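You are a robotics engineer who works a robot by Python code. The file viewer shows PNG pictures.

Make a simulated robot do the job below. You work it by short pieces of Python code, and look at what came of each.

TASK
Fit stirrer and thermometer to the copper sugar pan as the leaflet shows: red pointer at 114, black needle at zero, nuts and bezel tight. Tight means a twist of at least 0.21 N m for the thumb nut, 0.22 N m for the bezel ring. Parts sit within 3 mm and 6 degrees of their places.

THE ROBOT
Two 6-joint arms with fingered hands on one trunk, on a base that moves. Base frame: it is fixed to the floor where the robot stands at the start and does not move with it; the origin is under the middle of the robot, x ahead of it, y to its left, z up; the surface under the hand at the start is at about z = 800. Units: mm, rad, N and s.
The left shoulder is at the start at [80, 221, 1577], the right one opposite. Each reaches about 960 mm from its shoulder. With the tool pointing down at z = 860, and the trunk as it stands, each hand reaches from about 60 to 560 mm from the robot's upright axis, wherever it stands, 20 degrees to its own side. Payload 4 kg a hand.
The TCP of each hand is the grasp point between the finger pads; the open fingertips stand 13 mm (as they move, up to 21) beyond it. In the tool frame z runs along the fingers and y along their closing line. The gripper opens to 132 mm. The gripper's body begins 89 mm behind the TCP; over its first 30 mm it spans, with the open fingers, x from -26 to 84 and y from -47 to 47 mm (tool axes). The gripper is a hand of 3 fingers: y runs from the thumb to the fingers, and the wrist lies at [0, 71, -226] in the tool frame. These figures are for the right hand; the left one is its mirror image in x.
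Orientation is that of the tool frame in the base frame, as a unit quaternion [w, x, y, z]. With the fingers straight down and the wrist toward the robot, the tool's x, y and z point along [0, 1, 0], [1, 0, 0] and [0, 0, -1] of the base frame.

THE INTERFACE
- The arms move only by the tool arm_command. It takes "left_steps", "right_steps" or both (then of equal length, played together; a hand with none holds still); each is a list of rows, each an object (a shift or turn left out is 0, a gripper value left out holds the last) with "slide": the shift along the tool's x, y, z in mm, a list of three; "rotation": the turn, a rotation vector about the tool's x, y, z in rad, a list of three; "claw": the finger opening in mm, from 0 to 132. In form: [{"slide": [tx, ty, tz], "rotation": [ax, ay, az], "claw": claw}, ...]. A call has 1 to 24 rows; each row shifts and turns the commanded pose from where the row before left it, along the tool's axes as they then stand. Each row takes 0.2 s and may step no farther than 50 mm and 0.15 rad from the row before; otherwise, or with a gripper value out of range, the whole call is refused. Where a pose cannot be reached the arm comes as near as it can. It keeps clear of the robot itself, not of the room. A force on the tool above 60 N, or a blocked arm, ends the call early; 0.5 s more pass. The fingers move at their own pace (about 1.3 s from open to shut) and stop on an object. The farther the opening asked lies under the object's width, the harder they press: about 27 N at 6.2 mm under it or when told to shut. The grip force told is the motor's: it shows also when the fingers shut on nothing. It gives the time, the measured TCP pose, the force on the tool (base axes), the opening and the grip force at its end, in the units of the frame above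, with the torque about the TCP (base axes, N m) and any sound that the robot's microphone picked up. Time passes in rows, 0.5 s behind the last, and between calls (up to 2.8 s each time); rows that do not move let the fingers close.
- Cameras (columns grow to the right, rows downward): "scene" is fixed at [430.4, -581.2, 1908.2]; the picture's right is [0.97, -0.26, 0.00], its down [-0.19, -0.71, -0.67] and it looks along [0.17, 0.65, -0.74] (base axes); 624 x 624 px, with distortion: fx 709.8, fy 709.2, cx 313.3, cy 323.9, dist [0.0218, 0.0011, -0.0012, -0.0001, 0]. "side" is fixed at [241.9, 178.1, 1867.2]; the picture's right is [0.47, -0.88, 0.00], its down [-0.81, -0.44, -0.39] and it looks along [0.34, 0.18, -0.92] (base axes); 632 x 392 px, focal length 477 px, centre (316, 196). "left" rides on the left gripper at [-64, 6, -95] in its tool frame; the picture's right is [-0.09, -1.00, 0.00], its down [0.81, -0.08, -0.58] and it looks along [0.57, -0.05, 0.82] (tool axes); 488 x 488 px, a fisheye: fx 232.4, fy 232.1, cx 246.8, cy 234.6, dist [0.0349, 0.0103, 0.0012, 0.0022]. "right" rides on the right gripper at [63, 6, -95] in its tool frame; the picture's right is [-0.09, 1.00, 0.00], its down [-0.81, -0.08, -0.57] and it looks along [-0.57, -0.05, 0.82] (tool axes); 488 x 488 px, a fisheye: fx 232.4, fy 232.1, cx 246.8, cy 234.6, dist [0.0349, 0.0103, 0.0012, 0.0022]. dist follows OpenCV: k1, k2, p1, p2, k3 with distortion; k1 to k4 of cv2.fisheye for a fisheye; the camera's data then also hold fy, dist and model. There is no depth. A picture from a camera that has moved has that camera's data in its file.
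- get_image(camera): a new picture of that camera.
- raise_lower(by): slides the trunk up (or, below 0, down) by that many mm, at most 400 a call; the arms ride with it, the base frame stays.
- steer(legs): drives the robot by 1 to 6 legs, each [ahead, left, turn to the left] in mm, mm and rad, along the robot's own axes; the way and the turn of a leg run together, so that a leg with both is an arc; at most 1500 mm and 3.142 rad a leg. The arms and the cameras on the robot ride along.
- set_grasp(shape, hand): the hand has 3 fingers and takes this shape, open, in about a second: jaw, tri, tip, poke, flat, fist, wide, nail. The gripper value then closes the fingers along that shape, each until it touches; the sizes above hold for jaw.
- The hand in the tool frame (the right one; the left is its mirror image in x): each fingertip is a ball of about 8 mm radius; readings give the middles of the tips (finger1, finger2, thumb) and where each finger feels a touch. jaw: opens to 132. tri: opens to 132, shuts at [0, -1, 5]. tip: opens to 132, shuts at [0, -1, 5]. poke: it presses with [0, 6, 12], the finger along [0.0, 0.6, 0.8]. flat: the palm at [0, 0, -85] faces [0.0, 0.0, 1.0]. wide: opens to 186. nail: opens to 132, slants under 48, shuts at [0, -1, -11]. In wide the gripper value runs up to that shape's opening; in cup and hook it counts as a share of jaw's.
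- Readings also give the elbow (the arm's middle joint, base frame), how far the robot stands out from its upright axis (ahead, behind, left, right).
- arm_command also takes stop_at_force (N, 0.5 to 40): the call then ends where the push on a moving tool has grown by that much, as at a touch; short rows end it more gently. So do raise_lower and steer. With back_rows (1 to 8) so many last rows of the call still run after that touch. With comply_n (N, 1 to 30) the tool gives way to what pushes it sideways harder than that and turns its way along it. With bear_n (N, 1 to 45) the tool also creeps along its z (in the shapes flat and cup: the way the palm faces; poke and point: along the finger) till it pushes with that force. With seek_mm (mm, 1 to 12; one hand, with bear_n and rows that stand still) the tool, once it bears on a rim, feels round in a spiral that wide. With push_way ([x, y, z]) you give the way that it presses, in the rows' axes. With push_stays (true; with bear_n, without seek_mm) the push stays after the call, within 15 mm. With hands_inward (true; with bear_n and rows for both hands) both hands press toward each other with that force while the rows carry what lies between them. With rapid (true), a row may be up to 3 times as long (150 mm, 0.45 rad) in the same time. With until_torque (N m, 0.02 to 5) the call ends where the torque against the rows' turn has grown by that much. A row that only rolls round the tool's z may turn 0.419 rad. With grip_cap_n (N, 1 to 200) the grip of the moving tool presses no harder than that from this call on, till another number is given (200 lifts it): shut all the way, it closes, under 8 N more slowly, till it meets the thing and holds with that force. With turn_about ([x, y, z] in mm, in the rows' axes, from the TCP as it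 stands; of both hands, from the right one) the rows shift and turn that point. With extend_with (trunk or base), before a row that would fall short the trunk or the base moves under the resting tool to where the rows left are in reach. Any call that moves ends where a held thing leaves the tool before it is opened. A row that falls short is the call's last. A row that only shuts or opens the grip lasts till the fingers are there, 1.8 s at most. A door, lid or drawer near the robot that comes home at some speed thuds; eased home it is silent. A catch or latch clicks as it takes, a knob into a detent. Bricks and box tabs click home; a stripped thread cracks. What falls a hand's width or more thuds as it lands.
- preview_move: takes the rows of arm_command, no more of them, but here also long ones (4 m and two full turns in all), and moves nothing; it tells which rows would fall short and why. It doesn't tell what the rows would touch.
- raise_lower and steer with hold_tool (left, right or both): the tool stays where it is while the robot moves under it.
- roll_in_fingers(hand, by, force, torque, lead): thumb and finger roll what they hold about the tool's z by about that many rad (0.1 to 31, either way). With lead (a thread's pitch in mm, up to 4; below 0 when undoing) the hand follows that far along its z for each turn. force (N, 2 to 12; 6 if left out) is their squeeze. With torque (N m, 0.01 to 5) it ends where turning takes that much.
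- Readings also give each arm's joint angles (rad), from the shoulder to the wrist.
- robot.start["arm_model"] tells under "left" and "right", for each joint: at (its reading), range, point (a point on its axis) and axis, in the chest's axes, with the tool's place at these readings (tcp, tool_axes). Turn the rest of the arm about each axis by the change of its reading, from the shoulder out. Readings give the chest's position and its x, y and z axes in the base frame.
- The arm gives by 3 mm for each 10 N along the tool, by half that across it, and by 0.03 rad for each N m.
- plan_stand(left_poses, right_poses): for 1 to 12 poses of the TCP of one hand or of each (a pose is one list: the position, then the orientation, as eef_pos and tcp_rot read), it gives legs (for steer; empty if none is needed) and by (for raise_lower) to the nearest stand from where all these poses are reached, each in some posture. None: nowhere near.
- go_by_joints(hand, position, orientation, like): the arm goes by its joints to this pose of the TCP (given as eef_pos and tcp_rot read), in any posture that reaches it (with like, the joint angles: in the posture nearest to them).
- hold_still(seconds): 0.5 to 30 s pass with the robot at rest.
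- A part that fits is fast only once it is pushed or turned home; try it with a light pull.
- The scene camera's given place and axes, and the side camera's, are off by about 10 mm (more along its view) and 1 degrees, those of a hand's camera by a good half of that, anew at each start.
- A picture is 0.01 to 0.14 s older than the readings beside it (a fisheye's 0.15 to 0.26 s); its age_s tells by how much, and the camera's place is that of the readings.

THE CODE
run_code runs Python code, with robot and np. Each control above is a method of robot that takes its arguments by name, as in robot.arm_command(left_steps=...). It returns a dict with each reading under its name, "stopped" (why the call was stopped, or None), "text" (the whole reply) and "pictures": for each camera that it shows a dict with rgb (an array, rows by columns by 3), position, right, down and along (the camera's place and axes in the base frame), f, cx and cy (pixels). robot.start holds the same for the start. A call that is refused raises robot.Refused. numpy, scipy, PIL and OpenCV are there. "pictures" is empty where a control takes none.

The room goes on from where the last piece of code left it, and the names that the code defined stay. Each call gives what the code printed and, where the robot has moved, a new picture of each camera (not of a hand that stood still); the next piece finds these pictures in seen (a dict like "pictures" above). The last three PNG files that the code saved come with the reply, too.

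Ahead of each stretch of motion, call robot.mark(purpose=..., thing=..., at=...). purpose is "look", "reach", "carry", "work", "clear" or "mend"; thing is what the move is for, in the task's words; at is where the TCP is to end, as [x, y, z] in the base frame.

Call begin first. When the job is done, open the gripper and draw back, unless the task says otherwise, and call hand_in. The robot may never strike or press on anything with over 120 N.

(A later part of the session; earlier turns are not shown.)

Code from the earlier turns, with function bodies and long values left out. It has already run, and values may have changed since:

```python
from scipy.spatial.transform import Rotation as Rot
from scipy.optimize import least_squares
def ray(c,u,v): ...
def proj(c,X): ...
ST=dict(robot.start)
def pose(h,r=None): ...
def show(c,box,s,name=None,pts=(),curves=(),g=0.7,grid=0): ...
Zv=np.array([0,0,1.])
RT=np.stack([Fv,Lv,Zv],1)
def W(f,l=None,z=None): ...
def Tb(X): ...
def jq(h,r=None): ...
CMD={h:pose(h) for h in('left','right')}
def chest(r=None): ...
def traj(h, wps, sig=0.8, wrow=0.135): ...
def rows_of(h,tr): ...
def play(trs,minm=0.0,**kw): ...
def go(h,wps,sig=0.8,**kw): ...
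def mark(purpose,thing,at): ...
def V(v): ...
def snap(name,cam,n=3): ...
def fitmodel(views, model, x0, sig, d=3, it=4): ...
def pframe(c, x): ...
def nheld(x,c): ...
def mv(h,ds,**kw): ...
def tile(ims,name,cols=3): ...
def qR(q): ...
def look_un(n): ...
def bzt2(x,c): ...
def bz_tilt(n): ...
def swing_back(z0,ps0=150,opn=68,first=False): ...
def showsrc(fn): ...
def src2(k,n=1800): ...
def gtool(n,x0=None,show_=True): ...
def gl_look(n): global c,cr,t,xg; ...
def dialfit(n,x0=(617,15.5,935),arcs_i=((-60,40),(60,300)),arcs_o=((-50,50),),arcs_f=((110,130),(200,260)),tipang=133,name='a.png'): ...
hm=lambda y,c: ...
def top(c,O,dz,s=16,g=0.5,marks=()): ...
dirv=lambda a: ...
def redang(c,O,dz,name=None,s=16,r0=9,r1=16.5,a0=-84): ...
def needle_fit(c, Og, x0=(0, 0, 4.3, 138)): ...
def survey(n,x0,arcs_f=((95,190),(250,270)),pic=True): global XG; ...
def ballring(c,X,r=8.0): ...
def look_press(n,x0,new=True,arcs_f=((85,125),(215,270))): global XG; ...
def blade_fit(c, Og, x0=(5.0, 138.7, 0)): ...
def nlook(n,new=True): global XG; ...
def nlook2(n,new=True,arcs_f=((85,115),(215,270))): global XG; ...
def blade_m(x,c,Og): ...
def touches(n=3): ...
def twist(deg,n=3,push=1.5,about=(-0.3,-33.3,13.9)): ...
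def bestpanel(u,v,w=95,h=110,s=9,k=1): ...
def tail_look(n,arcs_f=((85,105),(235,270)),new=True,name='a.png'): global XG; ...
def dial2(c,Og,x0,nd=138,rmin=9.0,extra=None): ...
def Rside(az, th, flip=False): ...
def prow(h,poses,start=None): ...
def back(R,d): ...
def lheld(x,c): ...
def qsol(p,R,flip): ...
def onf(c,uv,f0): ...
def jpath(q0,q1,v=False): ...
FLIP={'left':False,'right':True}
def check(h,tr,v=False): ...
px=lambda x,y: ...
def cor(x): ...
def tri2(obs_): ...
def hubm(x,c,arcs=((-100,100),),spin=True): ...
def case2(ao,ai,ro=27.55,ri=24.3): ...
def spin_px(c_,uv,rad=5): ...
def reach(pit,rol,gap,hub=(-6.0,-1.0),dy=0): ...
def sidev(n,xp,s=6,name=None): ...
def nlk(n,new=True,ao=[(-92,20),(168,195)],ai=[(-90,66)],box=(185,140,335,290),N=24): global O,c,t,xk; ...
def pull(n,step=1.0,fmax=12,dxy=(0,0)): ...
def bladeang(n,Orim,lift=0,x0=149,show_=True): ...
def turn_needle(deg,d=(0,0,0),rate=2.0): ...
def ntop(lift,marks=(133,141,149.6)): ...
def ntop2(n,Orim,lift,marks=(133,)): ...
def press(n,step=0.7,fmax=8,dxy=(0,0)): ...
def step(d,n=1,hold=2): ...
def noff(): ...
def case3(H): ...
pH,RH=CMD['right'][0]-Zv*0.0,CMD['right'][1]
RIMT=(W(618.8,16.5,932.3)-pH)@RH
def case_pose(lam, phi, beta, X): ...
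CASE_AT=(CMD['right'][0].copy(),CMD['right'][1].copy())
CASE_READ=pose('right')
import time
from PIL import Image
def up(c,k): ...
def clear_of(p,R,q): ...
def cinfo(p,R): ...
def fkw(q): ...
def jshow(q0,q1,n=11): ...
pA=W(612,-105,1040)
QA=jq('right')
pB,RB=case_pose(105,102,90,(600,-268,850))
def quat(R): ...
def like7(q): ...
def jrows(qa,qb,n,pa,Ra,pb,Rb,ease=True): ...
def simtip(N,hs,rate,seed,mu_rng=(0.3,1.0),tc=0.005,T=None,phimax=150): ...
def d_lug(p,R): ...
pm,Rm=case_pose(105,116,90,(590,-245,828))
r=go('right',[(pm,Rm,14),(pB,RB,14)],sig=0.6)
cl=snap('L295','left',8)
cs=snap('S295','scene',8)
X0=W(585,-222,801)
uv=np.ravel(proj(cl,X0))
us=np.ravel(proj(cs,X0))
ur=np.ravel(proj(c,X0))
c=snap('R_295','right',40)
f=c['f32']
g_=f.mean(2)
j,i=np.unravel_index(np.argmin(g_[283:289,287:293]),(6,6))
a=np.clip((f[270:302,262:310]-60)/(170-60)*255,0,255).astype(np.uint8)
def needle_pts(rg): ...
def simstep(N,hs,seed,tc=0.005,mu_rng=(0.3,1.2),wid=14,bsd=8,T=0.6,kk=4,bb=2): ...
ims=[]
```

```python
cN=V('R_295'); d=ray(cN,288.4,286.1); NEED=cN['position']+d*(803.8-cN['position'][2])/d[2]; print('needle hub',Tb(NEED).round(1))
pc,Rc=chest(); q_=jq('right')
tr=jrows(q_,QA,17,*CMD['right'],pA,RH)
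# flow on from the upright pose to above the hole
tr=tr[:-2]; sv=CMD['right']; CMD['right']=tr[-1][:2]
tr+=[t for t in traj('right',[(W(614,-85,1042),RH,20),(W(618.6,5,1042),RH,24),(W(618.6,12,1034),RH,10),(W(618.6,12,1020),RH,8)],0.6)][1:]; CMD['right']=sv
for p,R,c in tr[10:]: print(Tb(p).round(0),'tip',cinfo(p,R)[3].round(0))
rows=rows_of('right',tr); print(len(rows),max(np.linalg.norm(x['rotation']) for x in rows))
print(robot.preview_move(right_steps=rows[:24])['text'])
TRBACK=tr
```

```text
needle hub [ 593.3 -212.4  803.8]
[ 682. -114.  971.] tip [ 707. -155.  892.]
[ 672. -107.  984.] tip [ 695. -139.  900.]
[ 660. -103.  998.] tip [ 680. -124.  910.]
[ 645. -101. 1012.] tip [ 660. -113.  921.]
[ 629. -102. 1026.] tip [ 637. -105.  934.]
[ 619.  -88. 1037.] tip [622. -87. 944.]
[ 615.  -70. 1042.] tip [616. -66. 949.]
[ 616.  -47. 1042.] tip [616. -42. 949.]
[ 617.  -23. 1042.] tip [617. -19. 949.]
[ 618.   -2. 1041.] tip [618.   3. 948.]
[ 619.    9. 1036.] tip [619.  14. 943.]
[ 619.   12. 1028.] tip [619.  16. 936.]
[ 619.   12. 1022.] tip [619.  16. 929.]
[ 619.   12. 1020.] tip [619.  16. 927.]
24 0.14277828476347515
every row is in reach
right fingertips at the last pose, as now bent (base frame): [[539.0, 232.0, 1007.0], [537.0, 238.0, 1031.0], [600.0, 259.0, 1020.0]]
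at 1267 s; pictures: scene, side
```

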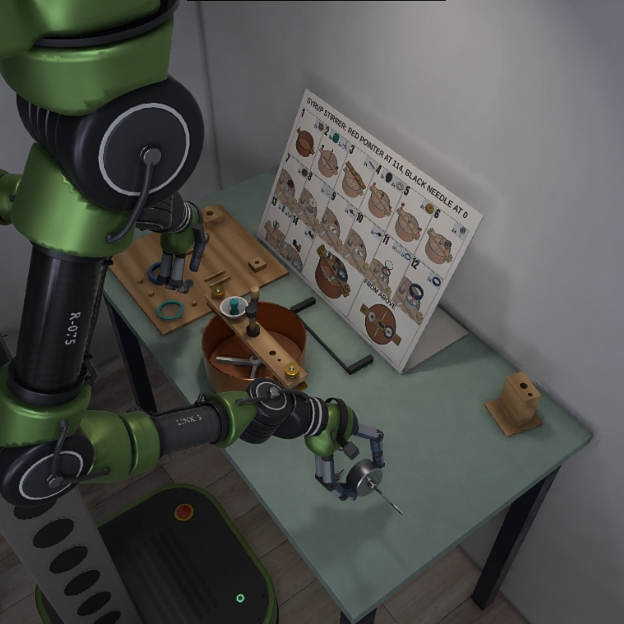

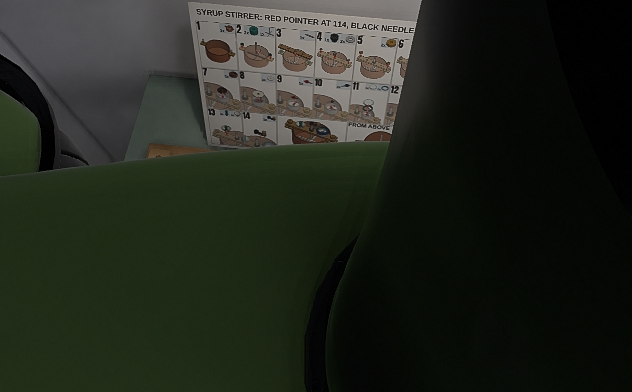

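```python
p,R=pose('right'); ax=R@(RH.T@Zv); print([np.ravel(proj(cN,cN['tool'][0]+cN['tool'][1]@(RIMT-L_*(RH.T@Zv)))).round(1) for L_ in(100,105,110,115)])
tipL=[L_ for L_ in np.arange(90,130,1.) if np.ravel(proj(cN,cN['tool'][0]+cN['tool'][1]@(RIMT-L_*(RH.T@Zv))))[1]<38.5][0]; print('stem tip below the rim',tipL)
assert tipL<116
mark('mend','thermometer case back to the bridge',TRBACK[-1][0])
FLIP['right']=True
r=play({'right':TRBACK},minm=-9); print(r['stopped'],jq('right'))
c=snap('R_296','right',6); cl=snap('L296','left',8); cs=snap('S296','scene',4)
O2=W(618.5,16,1030); us=np.ravel(proj(cs,O2)); uv=np.ravel(proj(cl,W(618.5,16,915)))
tile([show(c,(170,0,330,160),4.1),show(cl,(uv[0]-40,uv[1]-40,uv[0]+40,uv[1]+40),8.2),show(cs,(us[0]-28,us[1]-28,us[0]+28,us[1]+28),11.7)],'a.png',3)
```

```text
[array([245.2,  53.7]), array([244.3,  44.6]), array([243.5,  35.6]), array([242.6,  26.9])]
stem tip below the rim 109.0
right T [ 618.4   10.7 1020.5] psi 179.8 tilt 74.8 d_cmd [-0.2 -1.3  0.5] 0.5 deg F [-0.2  0.8 -0.7] Tq [ 0.   -0.02  0.03] gap 50.1 grip 20.1
None [ 0.13 -0.41  1.66 -1.58  0.97 -0.44]
at 1272 s; pictures: scene, right, side, a.png
```

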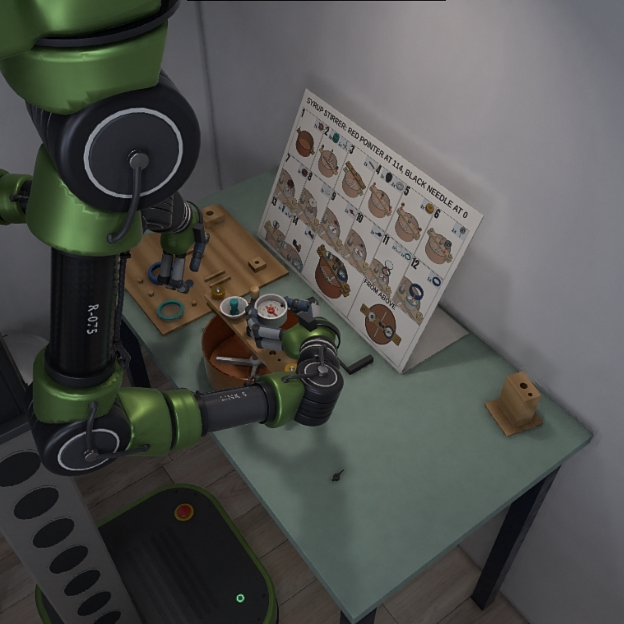

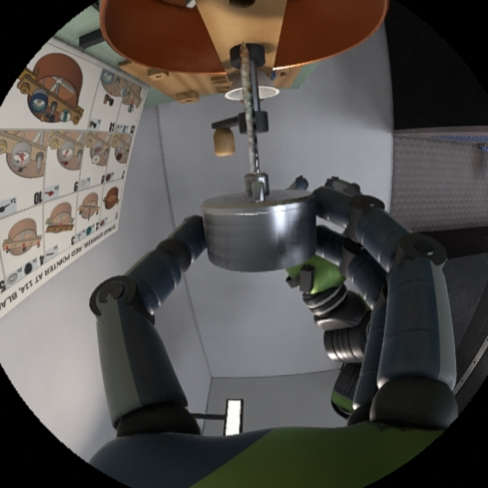

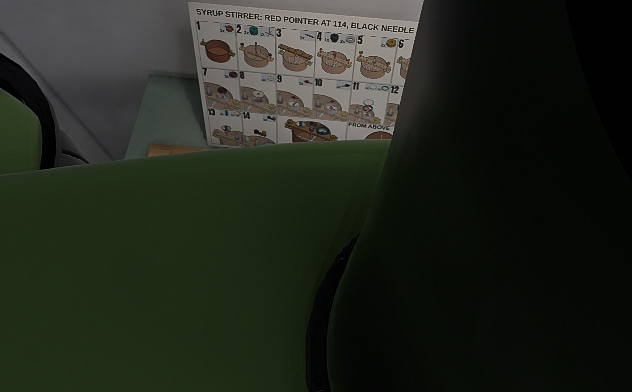

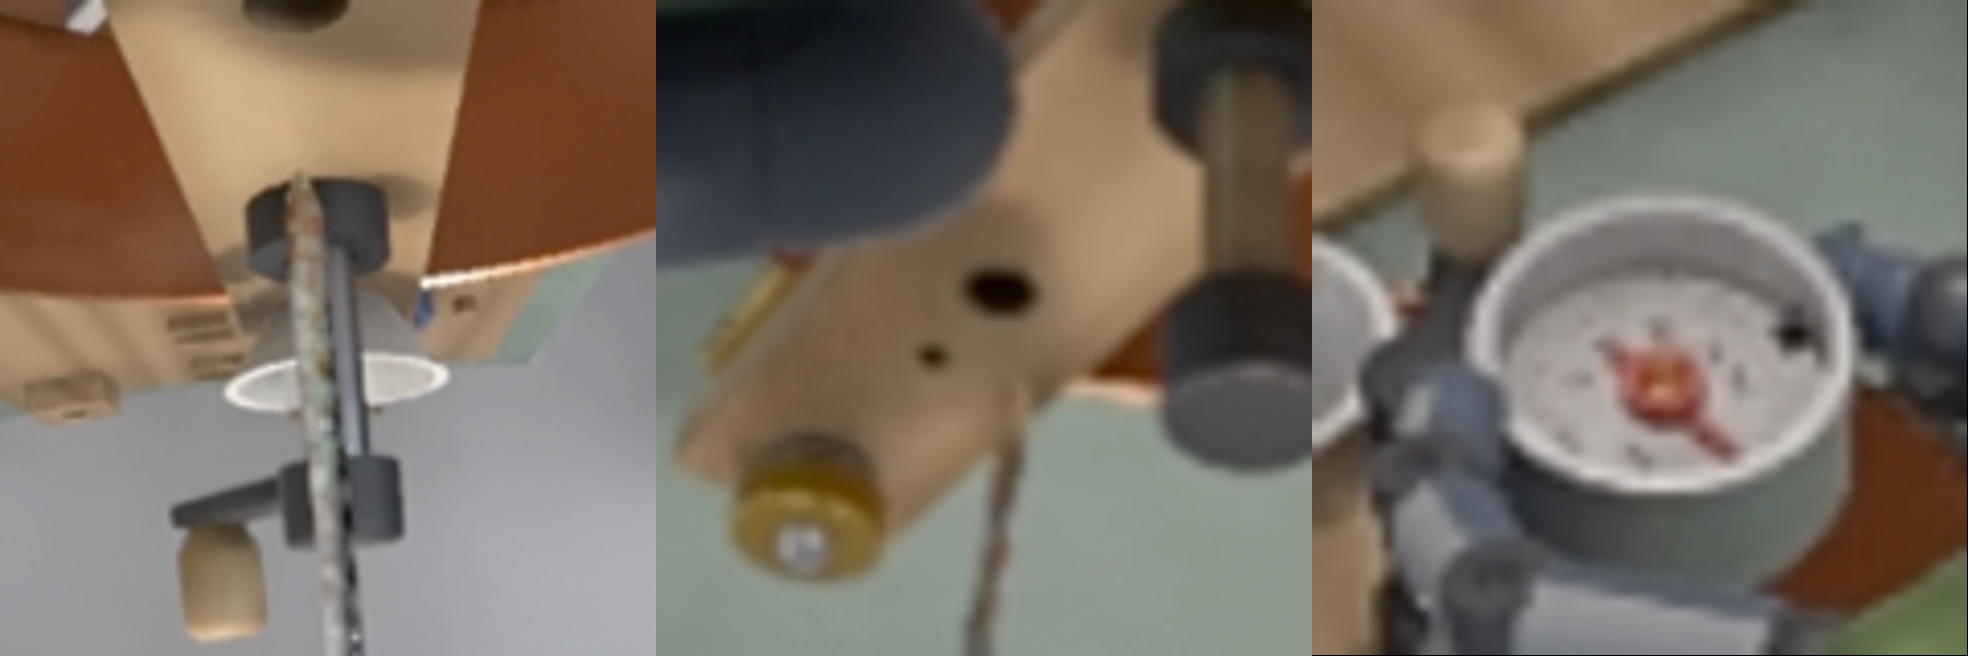

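```python
print(Tb(CASE_AT[0]),Tb(CASE_READ[0]) if isinstance(CASE_READ,tuple) else CASE_READ)
p1=W(619.0,13.0,940)
mark('mend','thermometer case back into the bridge',CASE_AT[0])
r=go('right',[(W(619.0,13.0,1003),RH,7),(W(619.0,13.0,950),RH,14),(p1,RH,8)],sig=0.6); print(r['stopped'])
c=snap('R_297','right',8); cl=snap('L297','left',8)
uv=np.ravel(proj(cl,W(618.5,16,925)))
tile([show(V('R_290'),(190,130,330,280),4.4,grid=20),show(c,(190,130,330,280),4.4,grid=20),show(cl,(uv[0]-35,uv[1]-37,uv[0]+35,uv[1]+38),8.8)],'a.png',3)
```

```text
[618.6  12.  920.2] [619.16  12.47 920.7 ]
right T [618.7  14.3 943. ] psi 179.7 tilt 74.6 d_cmd [-0.3  1.3  3. ] 0.5 deg F [-2.6  6.2  7.4] Tq [-0.3   0.05 -0.1 ] gap 12.9 grip 19.9
None
at 1275 s; pictures: scene, right, side, a.png
```

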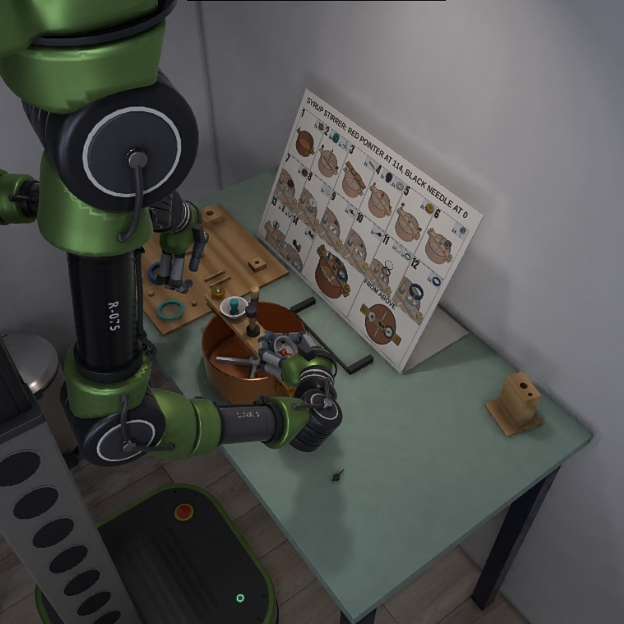

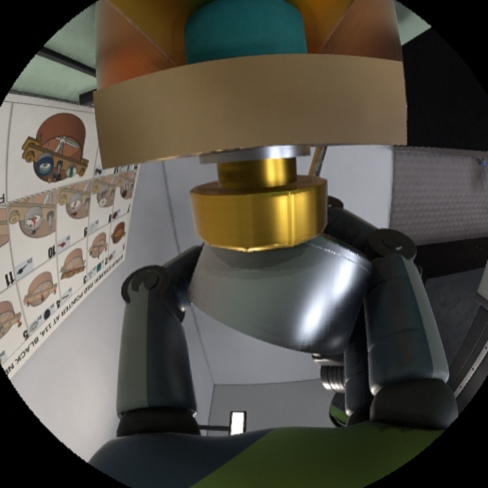

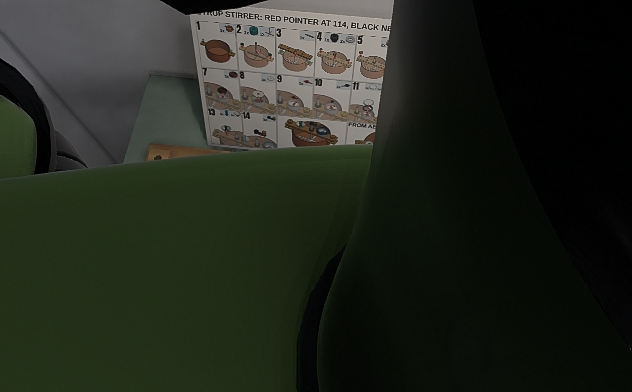

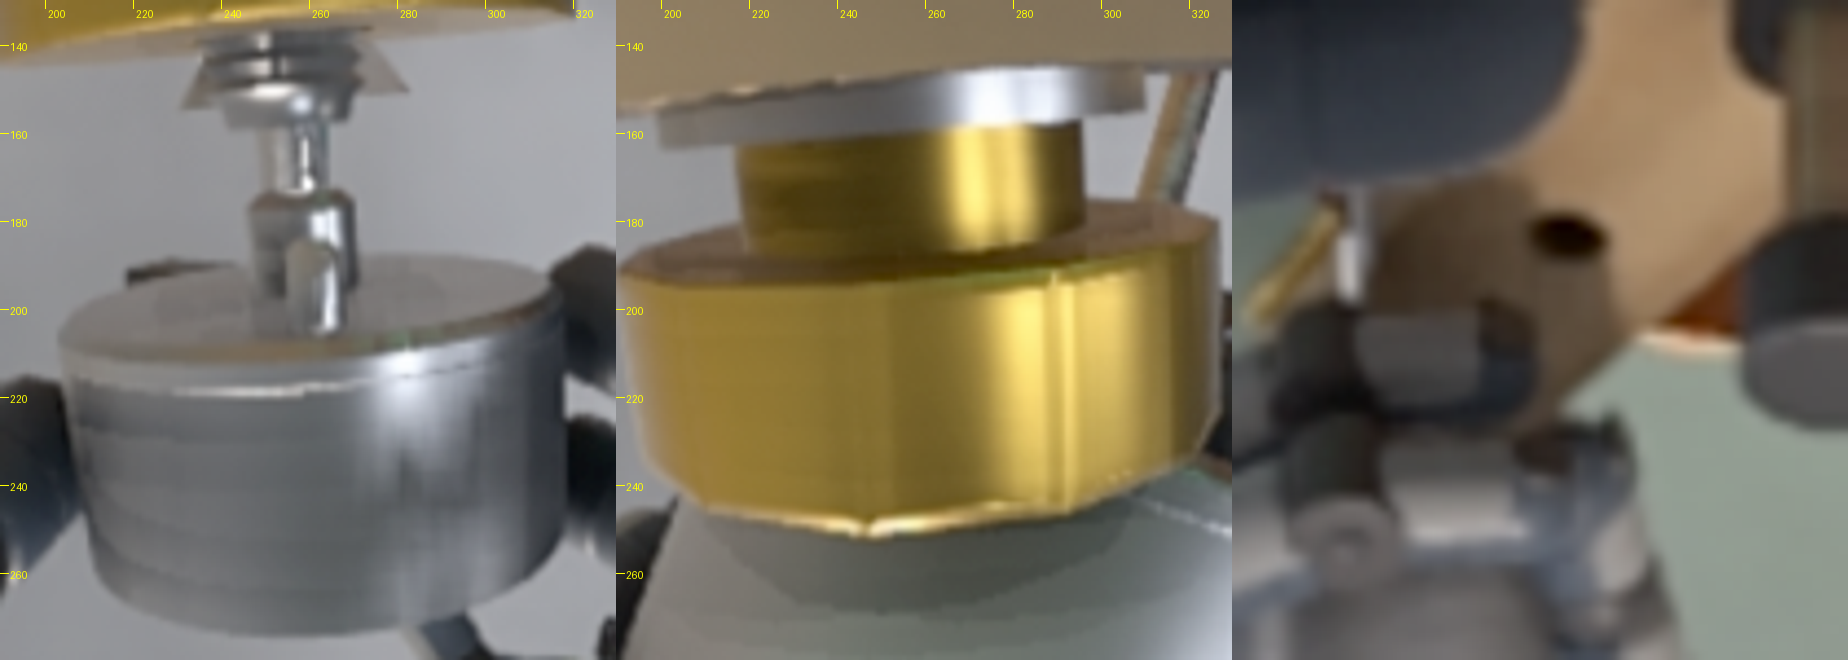

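```python
print(ST['text'][:1500])
cs=snap('S297','scene',8); c=V('R_297'); cl=V('L297')
us=np.ravel(proj(cs,W(612,0,920))); uv=np.ravel(proj(cl,W(612,0,920)))
tile([show(cs,(us[0]-50,us[1]-50,us[0]+50,us[1]+50),9.9,grid=20),show(cl,(uv[0]-70,uv[1]-70,uv[0]+70,uv[1]+70),990/140,grid=20)],'a.png',2)
show(c,(90,90,440,440),4,'b.png',g=0.55,grid=20)
tile([show(V('R_295'),(190,20,330,280),4.4,grid=20),show(V('R_296'),(190,20,330,280),4.4,grid=20),show(V('R_291'),(190,20,330,280),4.4,grid=20)],'c.png',3)
```

```text
clock: 1274.8
left_eef_pos: [442.5, 362.8, 1014.1]
left_tcp_rot: [0.0, 0.951, -0.31, 0.002]
left_wrist_force: [-0.2, -0.3, -0.1]
left_wrist_torque: [-0.04, 0.01, 0.01]
left_finger_gap: 23.8
left_grip_force: 0.0
left_shape: nail
left_fingertips: [[-12.1, 20.6, -10.8], [11.6, 19.1, -10.4], [0.4, -20.6, -12.5]]
left_joint angles: [-0.778, -0.541, 0.0, 2.213, -0.679, -1.504, -1.808]
left_elbow: [83.2, 441.0, 1245.8]
right_eef_pos: [568.3, 245.0, 943.0]
right_tcp_rot: [-0.341, 0.659, -0.446, -0.501]
right_wrist_force: [-4.7, 4.8, 7.4]
right_wrist_torque: [-0.3, -0.07, -0.1]
right_finger_gap: 12.9
right_grip_force: 19.9
right_shape: jaw
right_fingertips: [[11.7, 9.0, 2.2], [-12.7, 5.0, 1.4], [0.0, -4.8, -0.9]]
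right_touch: [[12.1, 34.1, -43.8], [-5.6, 25.7, -26.2], [2.3, -18.4, -24.6]]
right_joint angles: [0.115, -0.304, 0.0, 1.321, -1.428, 0.962, -0.712]
right_elbow: [320.6, -54.1, 1218.8]
right joints allow a turn about the tool's z of: [2.793, -1.571]
trunk travel left (down, up): [-836.0, 4.0]
robot x, y, heading: [240.5, 142.6, 0.369]
stands out: [401.0, 290.0, 413.0, 304.0]
chest position: [238.8, 142.9, 1583.2]
chest axes: [[0.9304, 0.3665, 0.0004], [-0.3665, 0.9304, -0.0011], [-0.0008, 0.0009, 1.0]]
at 1275 s; pictures: a.png, b.png, c.png
```

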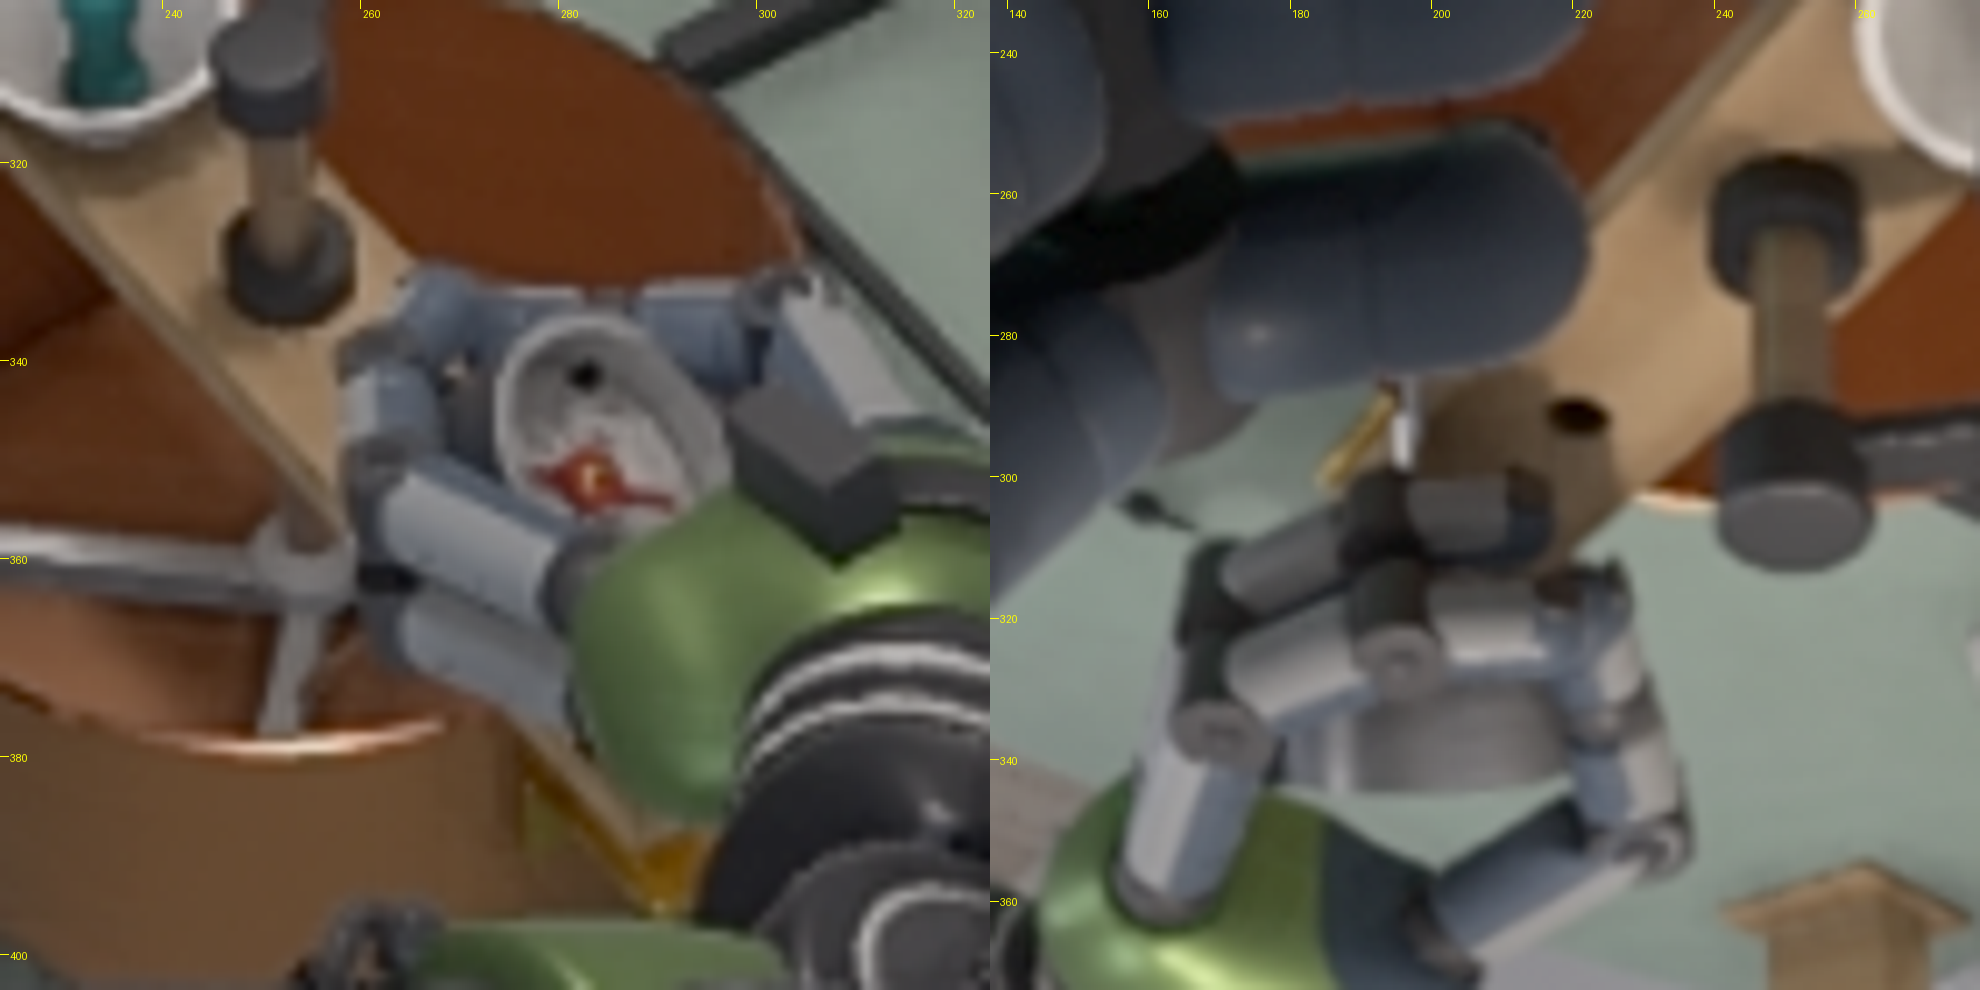

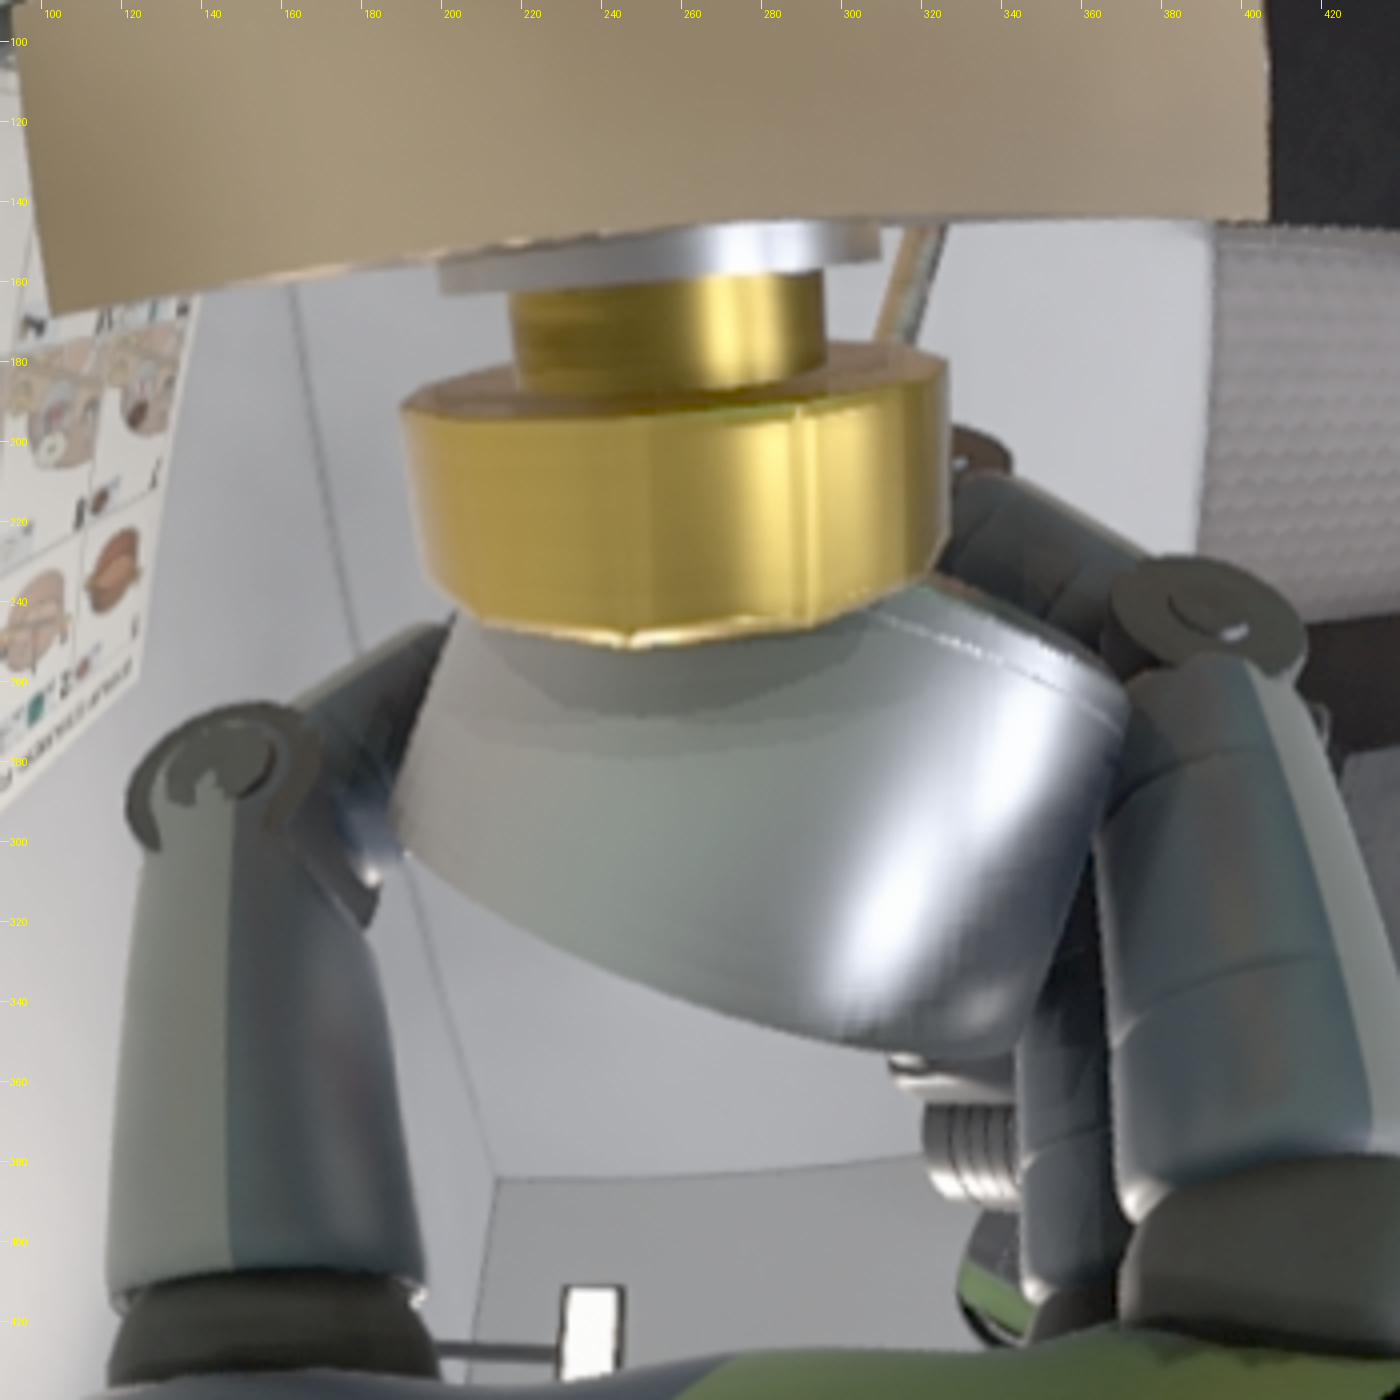

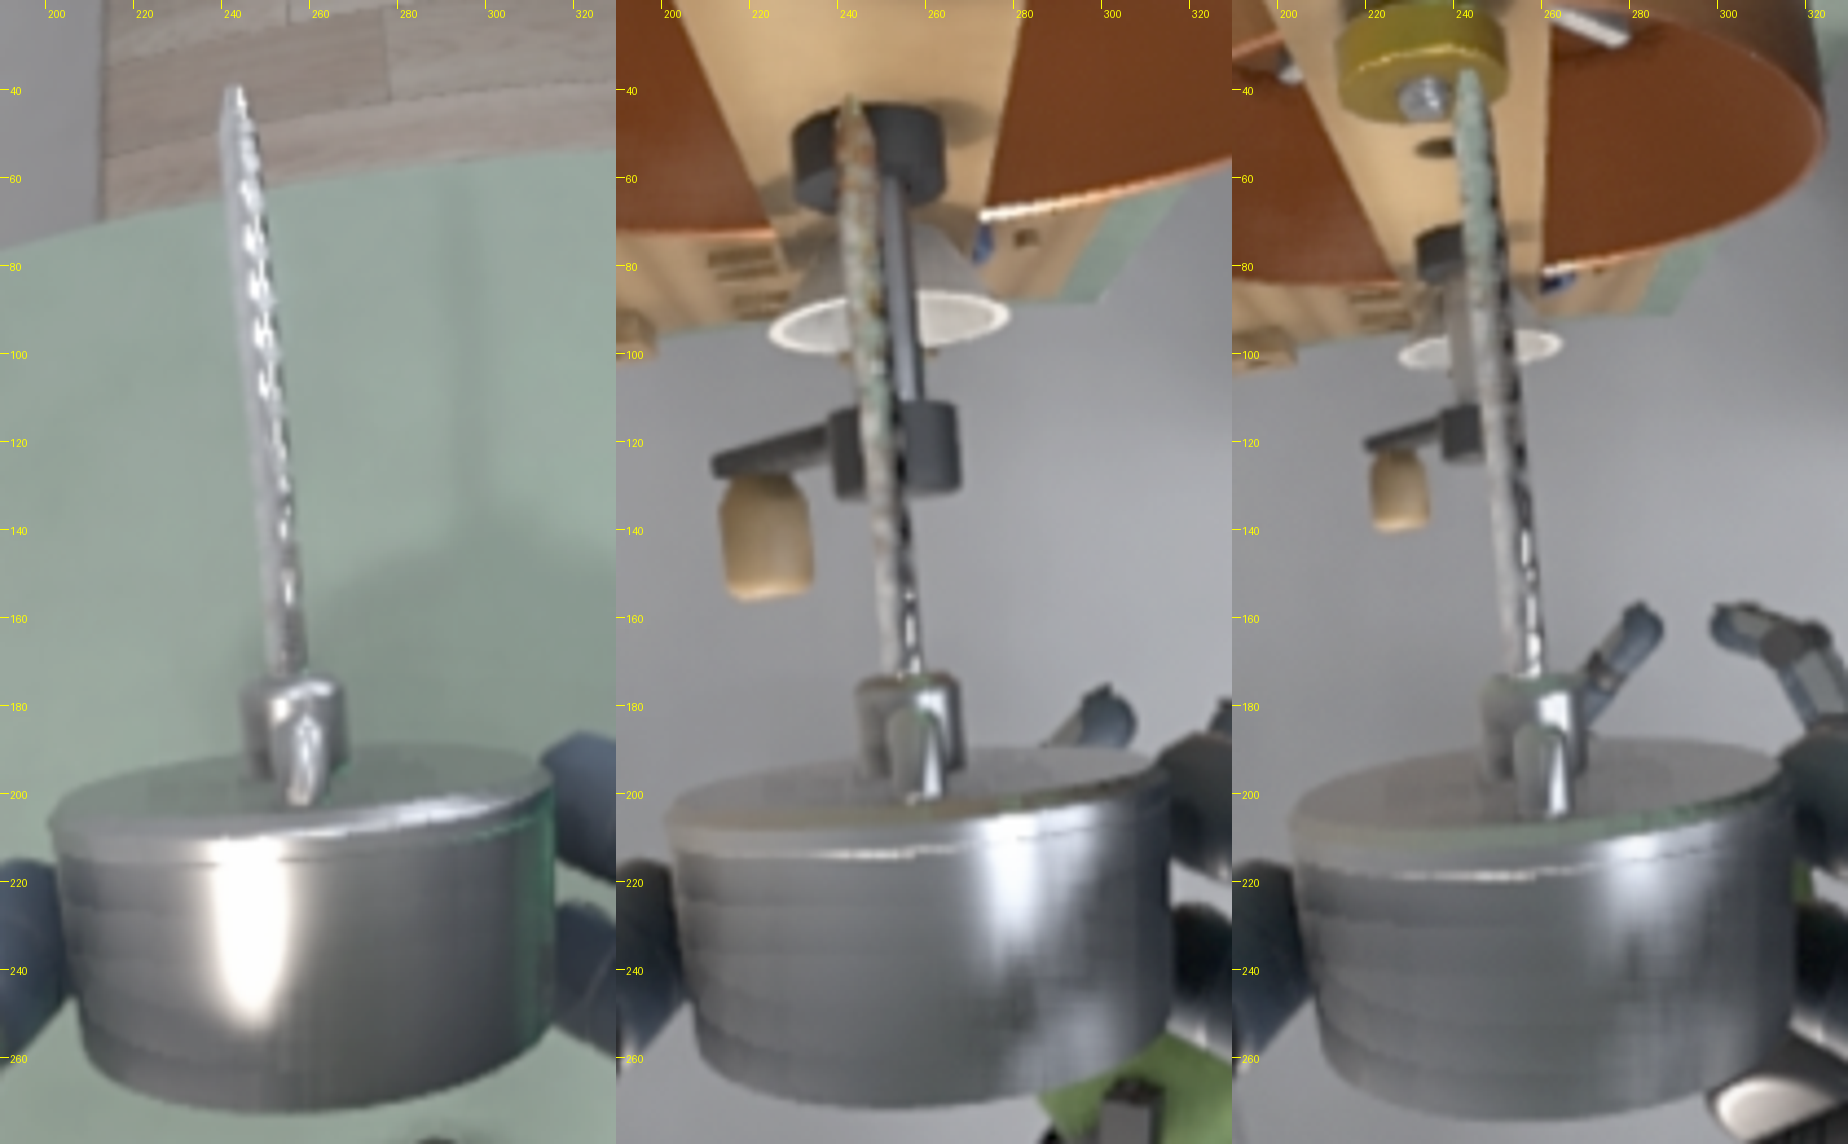

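```python
c=snap('R_297','right',12); cs=V('S297'); cl=V('L297')
def cframe(c,x,which='read'):
    p,R=c['tool']; B0=RH.T@RT  # case axes in the tool as first gripped
    return p+R@x[:3],R@Rot.from_rotvec(np.radians(x[3:6])).as_matrix()@B0
def rays_fit(c,obs,x0):
    # obs: list of (kind, u, v); distance in px to the nearest model point of that kind
    def curves(x):
        O,B=cframe(c,x); t=np.linspace(0,2*np.pi,720); ci=lambda z,r:O+B[:,2]*z+r*(np.outer(np.cos(t),B[:,0])+np.outer(np.sin(t),B[:,1]))
        a=B[:,2]; v=c['position']-O; v=v-a*(v@a); D=np.linalg.norm(v); e1=v/D; e2=np.cross(a,e1); ca=28.4/D; zz=np.linspace(-26.7,0,200)[:,None]
        sil=np.r_[O+a*zz+28.4*(ca*e1+np.sqrt(1-ca*ca)*e2),O+a*zz+28.4*(ca*e1-np.sqrt(1-ca*ca)*e2)]
        return dict(rim=proj(c,ci(0,28.4)),bot=proj(c,ci(-26.7,28.4)),sil=proj(c,sil),stem=proj(c,O+a*np.linspace(-109,-38,600)[:,None]))
    def f(x):
        cv=curves(np.r_[x,0][[0,1,2,5,3,4]]); return np.array([np.linalg.norm(cv[k]-[u,v],axis=1).min() for k,u,v in obs])
    s=least_squares(f,x0,diff_step=None,x_scale=1,method='trf',jac='3-point'); x=np.r_[s.x,0][[0,1,2,5,3,4]]; return x,s.fun,curves(x)
px=lambda X,Y:(90+(X+.5)/4-.5,90+(Y+.5)/4-.5)
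obs=[('rim',*px(*a)) for a in[(410,858),(500,915),(600,962),(700,1003),(800,1036),(890,1056),(970,1058)]]+[('sil',*px(*a)) for a in[(440,650),(402,780),(1100,800),(1050,950)]]+[('bot',*px(*a)) for a in[(950,585),(1030,630),(1100,675)]]+[('stem',*px(*a)) for a in[(925,230),(893,335)]]
best=None
for x0 in([-15,0,-42,0,25],[-15,0,-42,-15,25],[-12,-2,-38,10,20]):
    x,fun,cv=rays_fit(c,obs,np.array(x0,float)); print(x.round(1),np.abs(fun).max().round(1))
    if best is None or (fun**2).sum()<best[0]: best=((fun**2).sum(),x,cv)
XC=best[1]; cv=best[2]; O,B=cframe(c,XC); print('rim centre',Tb(O).round(1),'axis',Tb(B[:,2]).round(3),'tilt %.1f'%np.degrees(np.arccos(B[2,2])),'tip',Tb(O-109*B[:,2]).round(1),'bottom centre',Tb(O-26.7*B[:,2]).round(1))
p,R=c['tool']; at=R.T@B[:,2]; print('axis in tool',at)
for t in ST['right_touch']:
    v=np.array(t)-XC[:3]; h_=v@at; rad=v-h_*at; print('touch: below rim %.1f radius %.1f'%(-h_,np.linalg.norm(rad)),'inward normal',(-rad/np.linalg.norm(rad)).round(2))
t=np.linspace(0,2*np.pi,60); ci=lambda z,r:O+B[:,2]*z+r*(np.outer(np.cos(t),B[:,0])+np.outer(np.sin(t),B[:,1])); st=O+B[:,2]*np.linspace(-109,-27,30)[:,None]
us=np.ravel(proj(cs,W(612,0,920))); uv=np.ravel(proj(cl,W(612,0,920)))
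tile([show(c,(150,120,400,370),2.64,curves=[proj(c,ci(0,28.4)),proj(c,ci(-26.7,28.4)),proj(c,st)]),show(cs,(us[0]-40,us[1]-40,us[0]+40,us[1]+40),8.25,curves=[proj(cs,ci(0,28.4)),proj(cs,st)]),show(cl,(uv[0]-55,uv[1]-55,uv[0]+55,uv[1]+55),6,curves=[proj(cl,ci(0,28.4)),proj(cl,st)])],'a.png',3)
```

```text
[ -0.7   0.9 -48.1   0.  -20.2  24.8] 2.8
[ -0.1   1.7 -45.5   0.  -13.   23.3] 4.7
[ -0.7   0.9 -48.1   0.  -20.2  24.8] 2.8
rim centre [618.1 -33.3 953.2] axis [ 0.38 -0.36  0.85] tilt 31.3 tip [577.    5.7 860. ] bottom centre [608.1 -23.8 930.4]
axis in tool [-0.73 -0.38 -0.57]
touch: below rim 24.4 radius 26.3 inward normal [ 0.19 -0.91  0.36]
touch: below rim 18.2 radius 28.1 inward normal [ 0.65 -0.64 -0.41]
touch: below rim 8.3 radius 29.4 inward normal [ 0.1   0.76 -0.64]
at 1275 s; pictures: a.png
```

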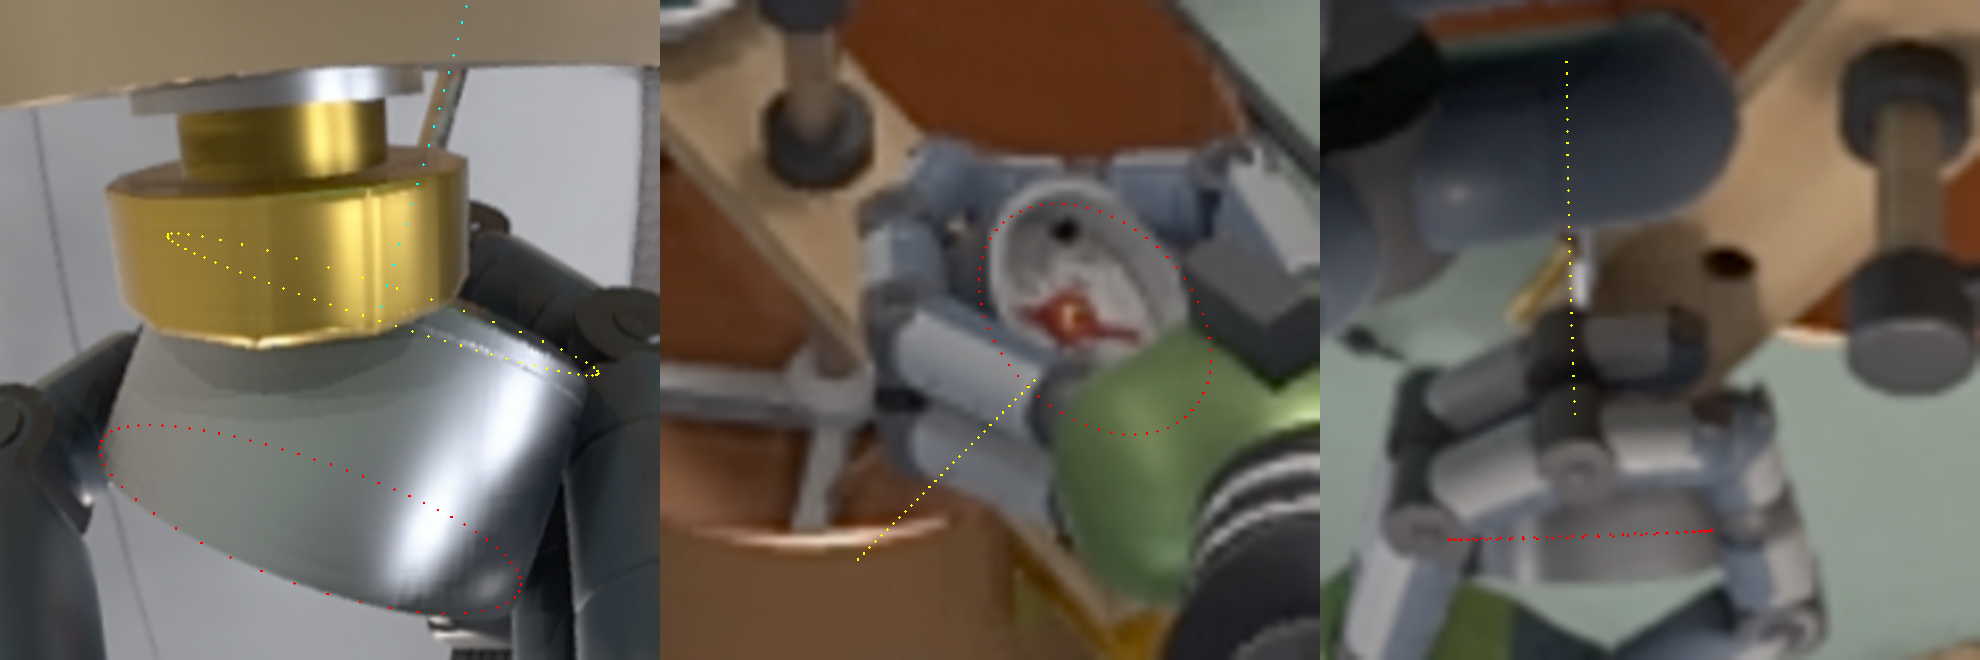

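```python
mark('mend','thermometer case that slipped in the grip',CMD['right'][0]+W(-0.6,2,3))
r=mv('right',[(-0.2,0.7,1.0)]*3+[(0,0,0)]*3); print(r['stopped'],ST['right_fingertips'],ST['right_touch'])
c=snap('R_298','right',8); cl=snap('L298','left',8); cs=snap('S298','scene',8)
tile([show(V('R_297'),(150,120,400,370),3.9,grid=20),show(c,(150,120,400,370),3.9,grid=20)],'a.png',2)
```

```text
right T [618.8  14.5 943.5] psi 179.9 tilt 74.7 d_cmd [ 0.4 -0.6  0.5] 0.3 deg F [-1.1  3.5  3.8] Tq [-0.1   0.04 -0.06] gap 12.8 grip 20.1
None [[11.7, 9.0, 2.2], [-11.6, 4.1, 1.1], [0.0, -4.8, -0.9]] [[12.2, 34.9, -44.5], [-5.6, 26.1, -25.8], [1.6, -18.0, -26.6]]
at 1276 s; pictures: scene, side, a.png
```

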